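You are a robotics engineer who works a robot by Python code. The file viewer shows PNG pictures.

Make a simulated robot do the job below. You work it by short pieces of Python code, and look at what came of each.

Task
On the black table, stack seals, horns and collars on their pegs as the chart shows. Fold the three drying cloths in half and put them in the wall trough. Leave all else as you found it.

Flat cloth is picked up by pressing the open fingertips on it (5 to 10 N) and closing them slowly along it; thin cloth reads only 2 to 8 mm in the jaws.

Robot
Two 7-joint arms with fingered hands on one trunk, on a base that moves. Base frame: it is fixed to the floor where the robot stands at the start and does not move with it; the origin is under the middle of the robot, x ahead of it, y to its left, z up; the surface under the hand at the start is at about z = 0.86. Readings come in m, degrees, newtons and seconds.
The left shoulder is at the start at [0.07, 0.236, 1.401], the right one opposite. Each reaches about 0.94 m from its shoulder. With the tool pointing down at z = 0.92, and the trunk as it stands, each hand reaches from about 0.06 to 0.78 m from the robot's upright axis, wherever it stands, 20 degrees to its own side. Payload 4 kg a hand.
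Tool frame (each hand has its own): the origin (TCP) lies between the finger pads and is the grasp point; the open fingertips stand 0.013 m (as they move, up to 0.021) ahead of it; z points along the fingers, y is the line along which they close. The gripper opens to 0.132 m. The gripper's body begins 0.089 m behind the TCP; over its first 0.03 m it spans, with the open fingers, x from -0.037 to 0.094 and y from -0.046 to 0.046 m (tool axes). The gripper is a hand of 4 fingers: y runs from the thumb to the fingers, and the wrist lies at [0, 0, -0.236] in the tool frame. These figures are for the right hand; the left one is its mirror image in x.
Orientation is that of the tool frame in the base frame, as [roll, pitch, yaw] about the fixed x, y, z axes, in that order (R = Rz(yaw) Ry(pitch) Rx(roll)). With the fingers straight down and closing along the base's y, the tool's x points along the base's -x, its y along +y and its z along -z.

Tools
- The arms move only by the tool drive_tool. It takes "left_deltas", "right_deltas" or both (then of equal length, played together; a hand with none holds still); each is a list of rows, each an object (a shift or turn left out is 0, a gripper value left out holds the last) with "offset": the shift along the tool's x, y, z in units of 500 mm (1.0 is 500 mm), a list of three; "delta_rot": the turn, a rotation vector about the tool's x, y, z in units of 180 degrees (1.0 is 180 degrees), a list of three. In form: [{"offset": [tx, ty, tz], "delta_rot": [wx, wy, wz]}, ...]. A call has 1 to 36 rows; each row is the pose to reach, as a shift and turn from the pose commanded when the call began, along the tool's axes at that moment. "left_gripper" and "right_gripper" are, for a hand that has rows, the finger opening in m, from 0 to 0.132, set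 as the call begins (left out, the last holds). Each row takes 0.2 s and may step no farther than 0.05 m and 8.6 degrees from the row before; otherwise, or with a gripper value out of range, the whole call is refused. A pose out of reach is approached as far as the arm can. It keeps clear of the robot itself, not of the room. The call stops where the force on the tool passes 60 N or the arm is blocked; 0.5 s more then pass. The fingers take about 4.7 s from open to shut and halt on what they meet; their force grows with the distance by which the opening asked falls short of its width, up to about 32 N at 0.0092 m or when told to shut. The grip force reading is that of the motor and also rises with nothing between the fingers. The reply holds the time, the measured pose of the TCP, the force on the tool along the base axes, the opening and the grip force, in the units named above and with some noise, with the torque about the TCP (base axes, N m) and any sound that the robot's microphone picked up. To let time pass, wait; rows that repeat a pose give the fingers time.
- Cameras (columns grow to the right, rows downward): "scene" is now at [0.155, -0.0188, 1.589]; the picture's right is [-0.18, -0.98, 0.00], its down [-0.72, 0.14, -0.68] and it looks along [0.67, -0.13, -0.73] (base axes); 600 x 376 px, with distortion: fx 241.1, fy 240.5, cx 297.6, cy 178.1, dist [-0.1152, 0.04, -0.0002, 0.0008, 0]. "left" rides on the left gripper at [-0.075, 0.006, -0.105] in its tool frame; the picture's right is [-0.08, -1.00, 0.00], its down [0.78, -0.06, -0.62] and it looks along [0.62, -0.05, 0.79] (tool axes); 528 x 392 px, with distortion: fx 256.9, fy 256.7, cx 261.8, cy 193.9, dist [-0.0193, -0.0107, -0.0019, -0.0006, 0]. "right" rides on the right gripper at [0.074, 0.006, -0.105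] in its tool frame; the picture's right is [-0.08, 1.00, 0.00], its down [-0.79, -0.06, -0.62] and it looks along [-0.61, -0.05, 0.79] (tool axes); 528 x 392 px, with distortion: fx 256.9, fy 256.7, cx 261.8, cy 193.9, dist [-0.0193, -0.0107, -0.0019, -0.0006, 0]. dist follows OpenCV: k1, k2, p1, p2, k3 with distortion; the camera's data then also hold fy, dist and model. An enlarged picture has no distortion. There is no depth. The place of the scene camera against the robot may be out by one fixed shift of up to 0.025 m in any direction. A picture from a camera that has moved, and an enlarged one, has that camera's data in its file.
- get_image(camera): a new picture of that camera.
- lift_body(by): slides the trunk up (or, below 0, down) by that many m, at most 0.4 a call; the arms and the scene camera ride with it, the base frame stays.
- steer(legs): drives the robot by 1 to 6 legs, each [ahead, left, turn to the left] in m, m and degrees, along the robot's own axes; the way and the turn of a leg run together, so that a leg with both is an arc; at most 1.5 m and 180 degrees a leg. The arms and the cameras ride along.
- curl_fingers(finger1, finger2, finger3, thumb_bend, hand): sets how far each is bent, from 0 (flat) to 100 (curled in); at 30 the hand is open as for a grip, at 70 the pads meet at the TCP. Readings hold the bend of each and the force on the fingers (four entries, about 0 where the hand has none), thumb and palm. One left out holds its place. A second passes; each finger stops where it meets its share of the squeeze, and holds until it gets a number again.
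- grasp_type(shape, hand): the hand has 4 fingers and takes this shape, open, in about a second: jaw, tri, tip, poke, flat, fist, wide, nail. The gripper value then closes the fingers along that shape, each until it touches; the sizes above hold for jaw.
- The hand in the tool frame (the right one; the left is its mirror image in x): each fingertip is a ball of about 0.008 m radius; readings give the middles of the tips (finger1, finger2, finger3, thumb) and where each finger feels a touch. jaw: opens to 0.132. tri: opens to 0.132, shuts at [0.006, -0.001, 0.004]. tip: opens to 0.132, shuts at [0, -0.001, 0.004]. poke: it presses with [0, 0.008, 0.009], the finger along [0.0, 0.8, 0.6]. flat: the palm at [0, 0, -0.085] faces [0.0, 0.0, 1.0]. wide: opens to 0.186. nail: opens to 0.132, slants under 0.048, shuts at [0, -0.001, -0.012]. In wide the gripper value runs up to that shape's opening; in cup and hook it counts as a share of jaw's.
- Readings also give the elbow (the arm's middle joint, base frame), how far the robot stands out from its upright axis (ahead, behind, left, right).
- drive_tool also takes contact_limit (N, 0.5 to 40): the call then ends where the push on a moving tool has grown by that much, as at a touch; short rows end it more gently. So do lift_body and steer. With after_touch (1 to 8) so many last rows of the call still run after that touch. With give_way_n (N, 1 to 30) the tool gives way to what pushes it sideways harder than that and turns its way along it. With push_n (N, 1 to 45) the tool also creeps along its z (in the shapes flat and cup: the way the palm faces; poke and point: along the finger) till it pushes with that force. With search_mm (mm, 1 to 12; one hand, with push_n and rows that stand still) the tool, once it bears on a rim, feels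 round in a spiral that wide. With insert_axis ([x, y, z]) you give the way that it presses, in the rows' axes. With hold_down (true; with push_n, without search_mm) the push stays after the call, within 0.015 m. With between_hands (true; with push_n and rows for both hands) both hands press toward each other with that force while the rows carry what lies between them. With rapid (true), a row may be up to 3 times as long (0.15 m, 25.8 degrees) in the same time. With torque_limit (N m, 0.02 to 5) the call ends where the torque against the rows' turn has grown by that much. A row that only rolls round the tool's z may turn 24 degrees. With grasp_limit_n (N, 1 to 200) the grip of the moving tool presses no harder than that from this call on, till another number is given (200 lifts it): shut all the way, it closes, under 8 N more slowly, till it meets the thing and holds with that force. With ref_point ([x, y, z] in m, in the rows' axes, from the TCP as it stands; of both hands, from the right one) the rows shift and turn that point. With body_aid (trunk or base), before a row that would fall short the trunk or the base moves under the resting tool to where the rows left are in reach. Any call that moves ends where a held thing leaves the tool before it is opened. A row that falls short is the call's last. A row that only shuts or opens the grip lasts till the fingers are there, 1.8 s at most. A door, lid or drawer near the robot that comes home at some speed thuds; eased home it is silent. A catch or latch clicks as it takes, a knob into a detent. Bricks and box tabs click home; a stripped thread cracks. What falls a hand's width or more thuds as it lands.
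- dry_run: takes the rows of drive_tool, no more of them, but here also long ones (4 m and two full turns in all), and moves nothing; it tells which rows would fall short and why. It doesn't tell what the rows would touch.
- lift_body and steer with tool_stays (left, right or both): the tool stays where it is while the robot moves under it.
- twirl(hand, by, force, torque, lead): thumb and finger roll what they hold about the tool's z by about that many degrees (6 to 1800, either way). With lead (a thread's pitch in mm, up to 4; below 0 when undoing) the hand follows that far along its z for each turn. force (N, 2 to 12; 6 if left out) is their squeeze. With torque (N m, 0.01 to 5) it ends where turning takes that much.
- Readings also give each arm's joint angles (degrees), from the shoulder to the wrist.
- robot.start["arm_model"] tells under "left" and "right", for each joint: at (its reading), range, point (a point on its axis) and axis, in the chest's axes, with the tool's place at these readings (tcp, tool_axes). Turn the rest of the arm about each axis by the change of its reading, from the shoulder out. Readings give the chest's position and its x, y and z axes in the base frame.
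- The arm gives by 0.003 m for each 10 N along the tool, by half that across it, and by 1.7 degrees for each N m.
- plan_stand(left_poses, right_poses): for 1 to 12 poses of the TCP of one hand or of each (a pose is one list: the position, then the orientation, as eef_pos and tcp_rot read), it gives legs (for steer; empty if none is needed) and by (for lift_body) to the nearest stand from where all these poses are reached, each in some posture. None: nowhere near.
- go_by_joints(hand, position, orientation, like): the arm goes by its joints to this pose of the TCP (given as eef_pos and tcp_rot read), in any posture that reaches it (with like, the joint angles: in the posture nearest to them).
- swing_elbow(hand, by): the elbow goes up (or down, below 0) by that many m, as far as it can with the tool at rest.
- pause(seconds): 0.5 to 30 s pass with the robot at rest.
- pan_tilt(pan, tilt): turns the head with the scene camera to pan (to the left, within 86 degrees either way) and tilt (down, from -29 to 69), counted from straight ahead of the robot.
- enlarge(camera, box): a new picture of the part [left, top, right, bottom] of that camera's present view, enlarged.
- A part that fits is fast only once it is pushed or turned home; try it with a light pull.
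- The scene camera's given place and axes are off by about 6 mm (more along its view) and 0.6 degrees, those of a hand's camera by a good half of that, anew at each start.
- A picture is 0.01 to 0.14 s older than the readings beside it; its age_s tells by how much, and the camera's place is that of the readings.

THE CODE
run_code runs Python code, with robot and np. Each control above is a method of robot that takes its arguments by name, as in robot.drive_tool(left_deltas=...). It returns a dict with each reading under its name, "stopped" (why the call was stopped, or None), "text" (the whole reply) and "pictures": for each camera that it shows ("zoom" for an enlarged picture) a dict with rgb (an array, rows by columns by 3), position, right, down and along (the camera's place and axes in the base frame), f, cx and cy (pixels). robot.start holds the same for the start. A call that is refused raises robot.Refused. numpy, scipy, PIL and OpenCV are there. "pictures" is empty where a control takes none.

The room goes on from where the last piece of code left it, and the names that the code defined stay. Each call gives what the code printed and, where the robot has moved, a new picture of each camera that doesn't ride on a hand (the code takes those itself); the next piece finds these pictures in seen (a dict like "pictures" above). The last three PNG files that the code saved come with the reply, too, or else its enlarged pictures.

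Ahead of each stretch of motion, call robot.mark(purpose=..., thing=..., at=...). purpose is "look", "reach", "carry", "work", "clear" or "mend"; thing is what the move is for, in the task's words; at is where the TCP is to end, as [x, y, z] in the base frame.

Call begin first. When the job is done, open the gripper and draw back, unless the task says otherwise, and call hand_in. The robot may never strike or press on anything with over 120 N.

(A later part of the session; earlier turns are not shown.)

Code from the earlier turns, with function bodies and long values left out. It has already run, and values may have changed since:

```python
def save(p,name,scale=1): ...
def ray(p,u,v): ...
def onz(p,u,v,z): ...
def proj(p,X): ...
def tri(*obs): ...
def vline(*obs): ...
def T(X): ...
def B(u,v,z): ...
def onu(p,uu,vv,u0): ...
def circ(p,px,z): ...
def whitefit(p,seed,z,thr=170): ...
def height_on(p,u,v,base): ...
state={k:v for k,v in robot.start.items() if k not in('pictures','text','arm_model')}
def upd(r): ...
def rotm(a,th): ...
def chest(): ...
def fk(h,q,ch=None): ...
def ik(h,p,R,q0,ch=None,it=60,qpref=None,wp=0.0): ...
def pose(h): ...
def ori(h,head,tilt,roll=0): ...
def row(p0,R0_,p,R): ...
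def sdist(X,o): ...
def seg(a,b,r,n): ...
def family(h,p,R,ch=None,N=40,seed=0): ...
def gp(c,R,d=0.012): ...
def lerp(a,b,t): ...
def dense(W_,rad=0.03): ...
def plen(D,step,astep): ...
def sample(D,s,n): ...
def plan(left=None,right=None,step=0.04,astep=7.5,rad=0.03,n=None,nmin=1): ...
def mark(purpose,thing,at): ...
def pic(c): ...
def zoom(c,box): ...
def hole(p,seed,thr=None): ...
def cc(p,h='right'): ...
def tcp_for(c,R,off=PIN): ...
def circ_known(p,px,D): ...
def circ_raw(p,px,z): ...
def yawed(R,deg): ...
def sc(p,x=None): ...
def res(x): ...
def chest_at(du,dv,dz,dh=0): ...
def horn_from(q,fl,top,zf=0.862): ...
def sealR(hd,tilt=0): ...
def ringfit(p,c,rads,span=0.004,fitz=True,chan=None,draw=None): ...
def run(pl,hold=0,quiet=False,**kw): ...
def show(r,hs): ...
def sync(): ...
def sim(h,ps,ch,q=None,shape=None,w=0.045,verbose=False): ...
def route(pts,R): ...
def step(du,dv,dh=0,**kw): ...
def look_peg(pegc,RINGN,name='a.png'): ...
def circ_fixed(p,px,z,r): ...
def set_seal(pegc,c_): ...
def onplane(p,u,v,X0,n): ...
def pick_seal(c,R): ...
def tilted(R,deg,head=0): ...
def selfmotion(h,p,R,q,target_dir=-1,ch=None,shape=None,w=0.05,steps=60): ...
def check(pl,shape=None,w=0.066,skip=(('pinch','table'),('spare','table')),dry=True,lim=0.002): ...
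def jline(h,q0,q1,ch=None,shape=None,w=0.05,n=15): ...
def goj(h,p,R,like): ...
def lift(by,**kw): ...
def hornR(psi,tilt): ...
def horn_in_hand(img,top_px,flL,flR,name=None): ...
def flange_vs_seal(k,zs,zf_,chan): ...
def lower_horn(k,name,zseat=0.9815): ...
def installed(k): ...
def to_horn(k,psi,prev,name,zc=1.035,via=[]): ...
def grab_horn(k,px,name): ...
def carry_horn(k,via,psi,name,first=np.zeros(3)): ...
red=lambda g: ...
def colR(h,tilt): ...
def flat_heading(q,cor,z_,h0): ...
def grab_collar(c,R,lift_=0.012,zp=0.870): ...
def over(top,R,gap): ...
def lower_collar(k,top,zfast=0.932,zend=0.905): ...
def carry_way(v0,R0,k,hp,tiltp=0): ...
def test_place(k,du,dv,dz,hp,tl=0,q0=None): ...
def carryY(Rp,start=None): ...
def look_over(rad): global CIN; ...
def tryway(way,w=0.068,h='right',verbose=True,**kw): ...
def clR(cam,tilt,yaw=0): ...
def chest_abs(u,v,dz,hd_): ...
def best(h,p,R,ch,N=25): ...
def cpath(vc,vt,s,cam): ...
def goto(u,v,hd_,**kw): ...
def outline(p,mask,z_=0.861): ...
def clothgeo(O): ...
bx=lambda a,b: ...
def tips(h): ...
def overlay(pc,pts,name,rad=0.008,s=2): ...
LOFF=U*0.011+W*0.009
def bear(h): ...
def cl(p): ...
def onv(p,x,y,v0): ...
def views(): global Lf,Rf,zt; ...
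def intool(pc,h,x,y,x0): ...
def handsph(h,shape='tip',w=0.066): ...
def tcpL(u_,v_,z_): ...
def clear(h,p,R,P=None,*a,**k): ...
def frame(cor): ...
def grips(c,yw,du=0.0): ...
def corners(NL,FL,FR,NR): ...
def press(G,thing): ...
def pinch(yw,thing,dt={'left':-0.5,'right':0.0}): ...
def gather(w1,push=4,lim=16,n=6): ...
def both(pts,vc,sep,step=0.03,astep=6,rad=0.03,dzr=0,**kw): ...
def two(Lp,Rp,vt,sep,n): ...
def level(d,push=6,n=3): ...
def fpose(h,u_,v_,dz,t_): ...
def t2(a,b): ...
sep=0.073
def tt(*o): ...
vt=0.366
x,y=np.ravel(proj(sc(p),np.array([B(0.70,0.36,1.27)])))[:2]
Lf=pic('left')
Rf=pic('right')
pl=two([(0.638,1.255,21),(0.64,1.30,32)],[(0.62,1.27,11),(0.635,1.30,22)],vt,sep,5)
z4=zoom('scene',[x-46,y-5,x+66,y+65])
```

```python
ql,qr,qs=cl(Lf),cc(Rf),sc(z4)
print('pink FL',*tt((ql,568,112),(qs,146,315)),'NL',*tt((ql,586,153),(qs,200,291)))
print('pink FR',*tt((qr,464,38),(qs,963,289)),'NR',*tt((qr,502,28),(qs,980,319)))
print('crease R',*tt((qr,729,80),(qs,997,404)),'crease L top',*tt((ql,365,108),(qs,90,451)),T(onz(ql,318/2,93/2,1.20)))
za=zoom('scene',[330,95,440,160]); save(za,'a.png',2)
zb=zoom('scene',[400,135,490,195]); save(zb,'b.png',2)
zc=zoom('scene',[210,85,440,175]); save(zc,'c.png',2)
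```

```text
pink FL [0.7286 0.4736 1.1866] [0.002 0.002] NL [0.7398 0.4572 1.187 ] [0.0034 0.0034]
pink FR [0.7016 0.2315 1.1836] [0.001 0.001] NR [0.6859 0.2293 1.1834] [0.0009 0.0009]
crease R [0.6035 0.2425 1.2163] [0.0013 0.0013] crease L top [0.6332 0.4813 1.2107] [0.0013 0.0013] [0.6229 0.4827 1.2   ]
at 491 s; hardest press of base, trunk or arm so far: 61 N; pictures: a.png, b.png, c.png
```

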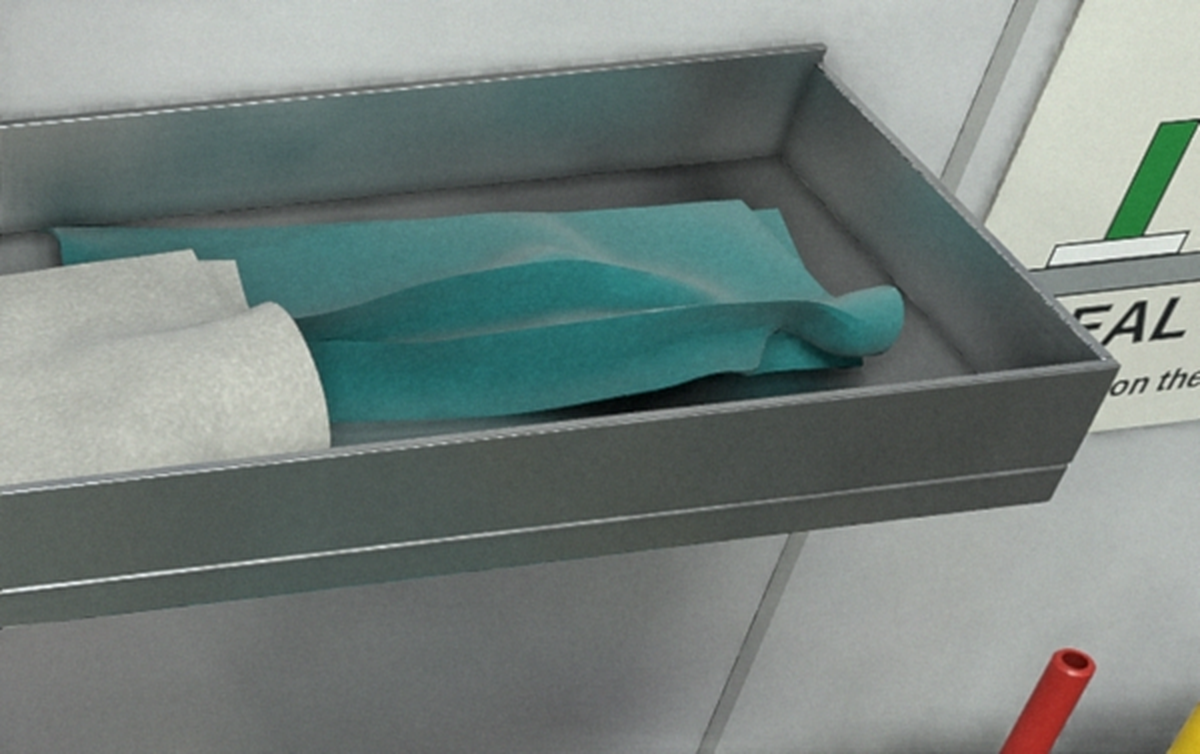

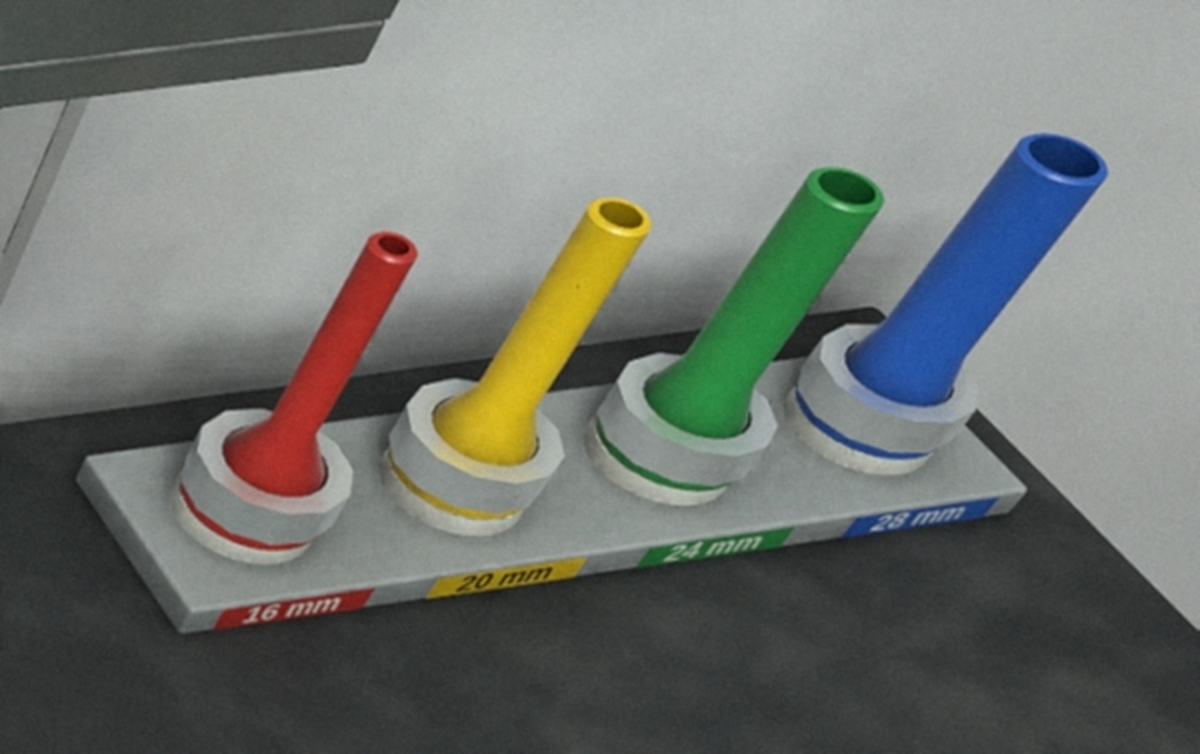

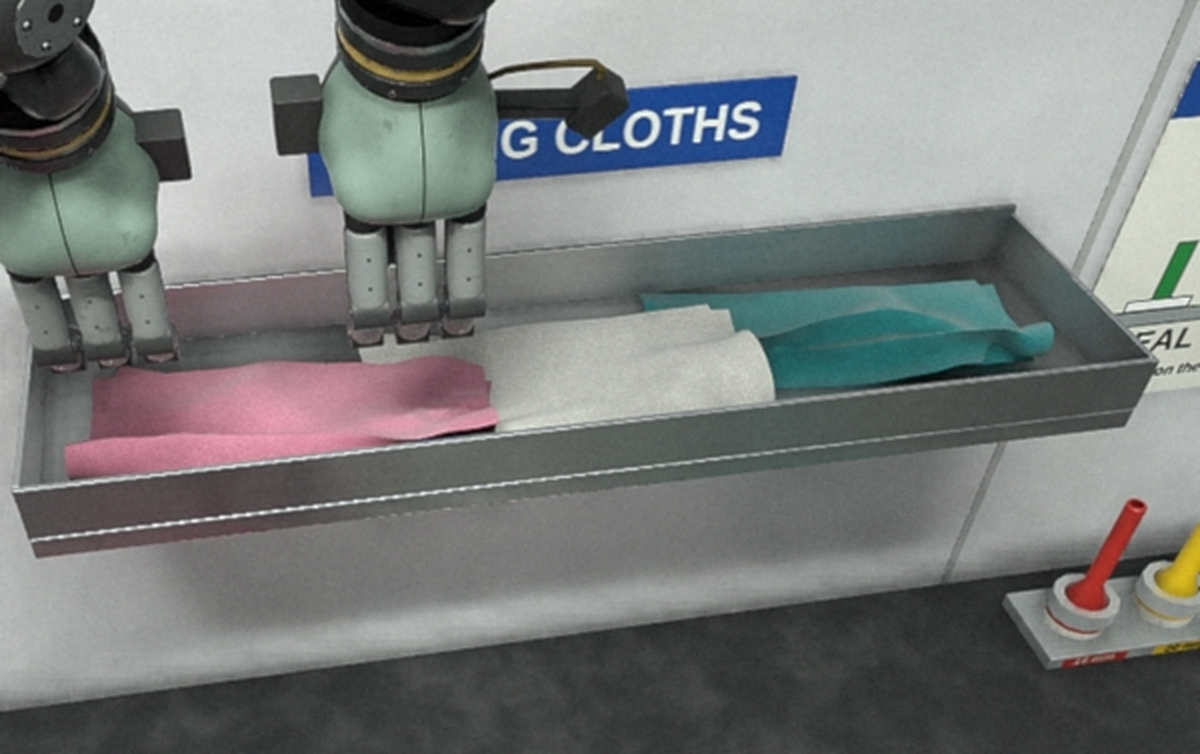

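```python
pl=plan(left=[(B(0.60,0.455,1.325)+LOFF,clR('out',43)),(B(0.48,0.50,1.31)+LOFF,clR('out',58))],right=[(B(0.59,0.27,1.32),clR('out',30)),(B(0.48,0.20,1.31),clR('out',42))],step=0.035,astep=6,rad=0.04)
assert check(pl,w=0.05)
mark('clear','drying cloths',pl['right'][-1][0])
r=run(pl,hold=3,left_gripper=0.08,right_gripper=0.08,grasp_limit_n=200)
zc=zoom('scene',[205,80,445,180]); save(zc,'c.png',2)
```

```text
left 7 rows; ikerr 0.000 q [  23.  -11.   -8.  133.  -57. -106. -124.] margins [ 89.   7. 139.  11.  27.   6.  45.] elbow [0.1462 0.5607 1.1528] [(0.055, 0, 'pinch', 'tlip'), (0.062, 0, 'pinch', 'tL'), (0.088, 0, 'pinch', 'tfloor'), (0.094, 0, 'pinch', 'wall'), (0.104, 0, 'pinch', 'brkL4')]
right 7 rows; ikerr 0.000 q [ 129.   45. -115.  131.  -70.  -19.   -7.] margins [ 41.  40.  32.  13.  14.  96. 144.] elbow [ 0.2021 -0.0651  1.6115] [(0.057, 0, 'pinch', 'tlip'), (0.092, 0, 'pinch', 'tfloor'), (0.097, 0, 'pinch', 'wall'), (0.128, 0, 'pinch', 'tback'), (0.142, 0, 'body', 'wall')]
['every row is in reach']
left T [0.4921 0.5014 1.3188] err [ 0.0011  0.0014 -0.0002] ang 0.2 F [-0.1, 0.3, 0.1] w 0.0792 ff [0.0, 0.1, 0.0, 0.0, 0.1] touch None q [23.8, -3.0, -13.7, 133.9, -43.6, -104.3, -127.7] elb [0.1504 0.6061 1.148 ]
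right T [0.4797 0.2017 1.3093] err [-0.0003  0.0017 -0.0007] ang 0.3 F [0.1, -0.2, -0.4] w 0.0792 ff [0.1, 0.1, 0.1, 0.1, 0.0] touch None q [131.2, 44.3, -116.9, 131.7, -69.3, -18.6, -5.3] elb [ 0.1982 -0.0617  1.6189]
  t 493.5 stopped None {'hardest press of base, trunk or arm so far': '61 N', 'stops so far': 1} chest z 1.4522
at 494 s; hardest press of base, trunk or arm so far: 61 N; pictures: scene, c.png
```

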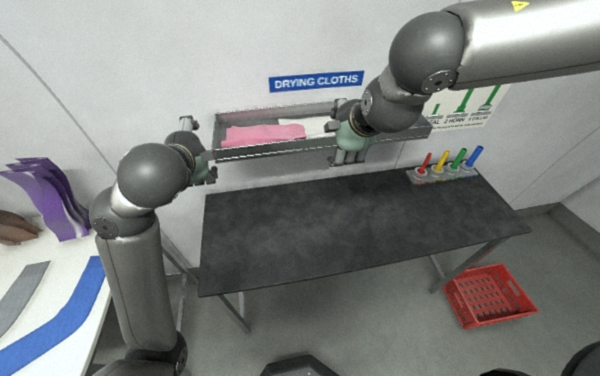

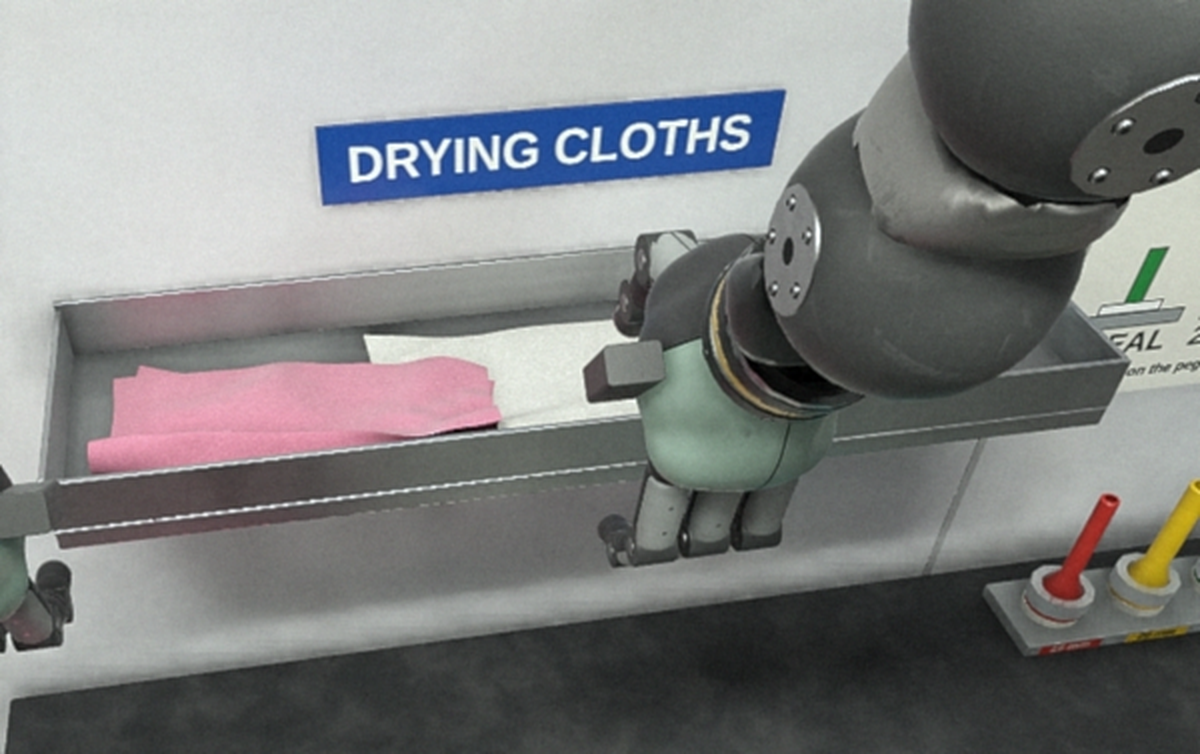

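Request:
hand_in()

```text
Handed in.
```

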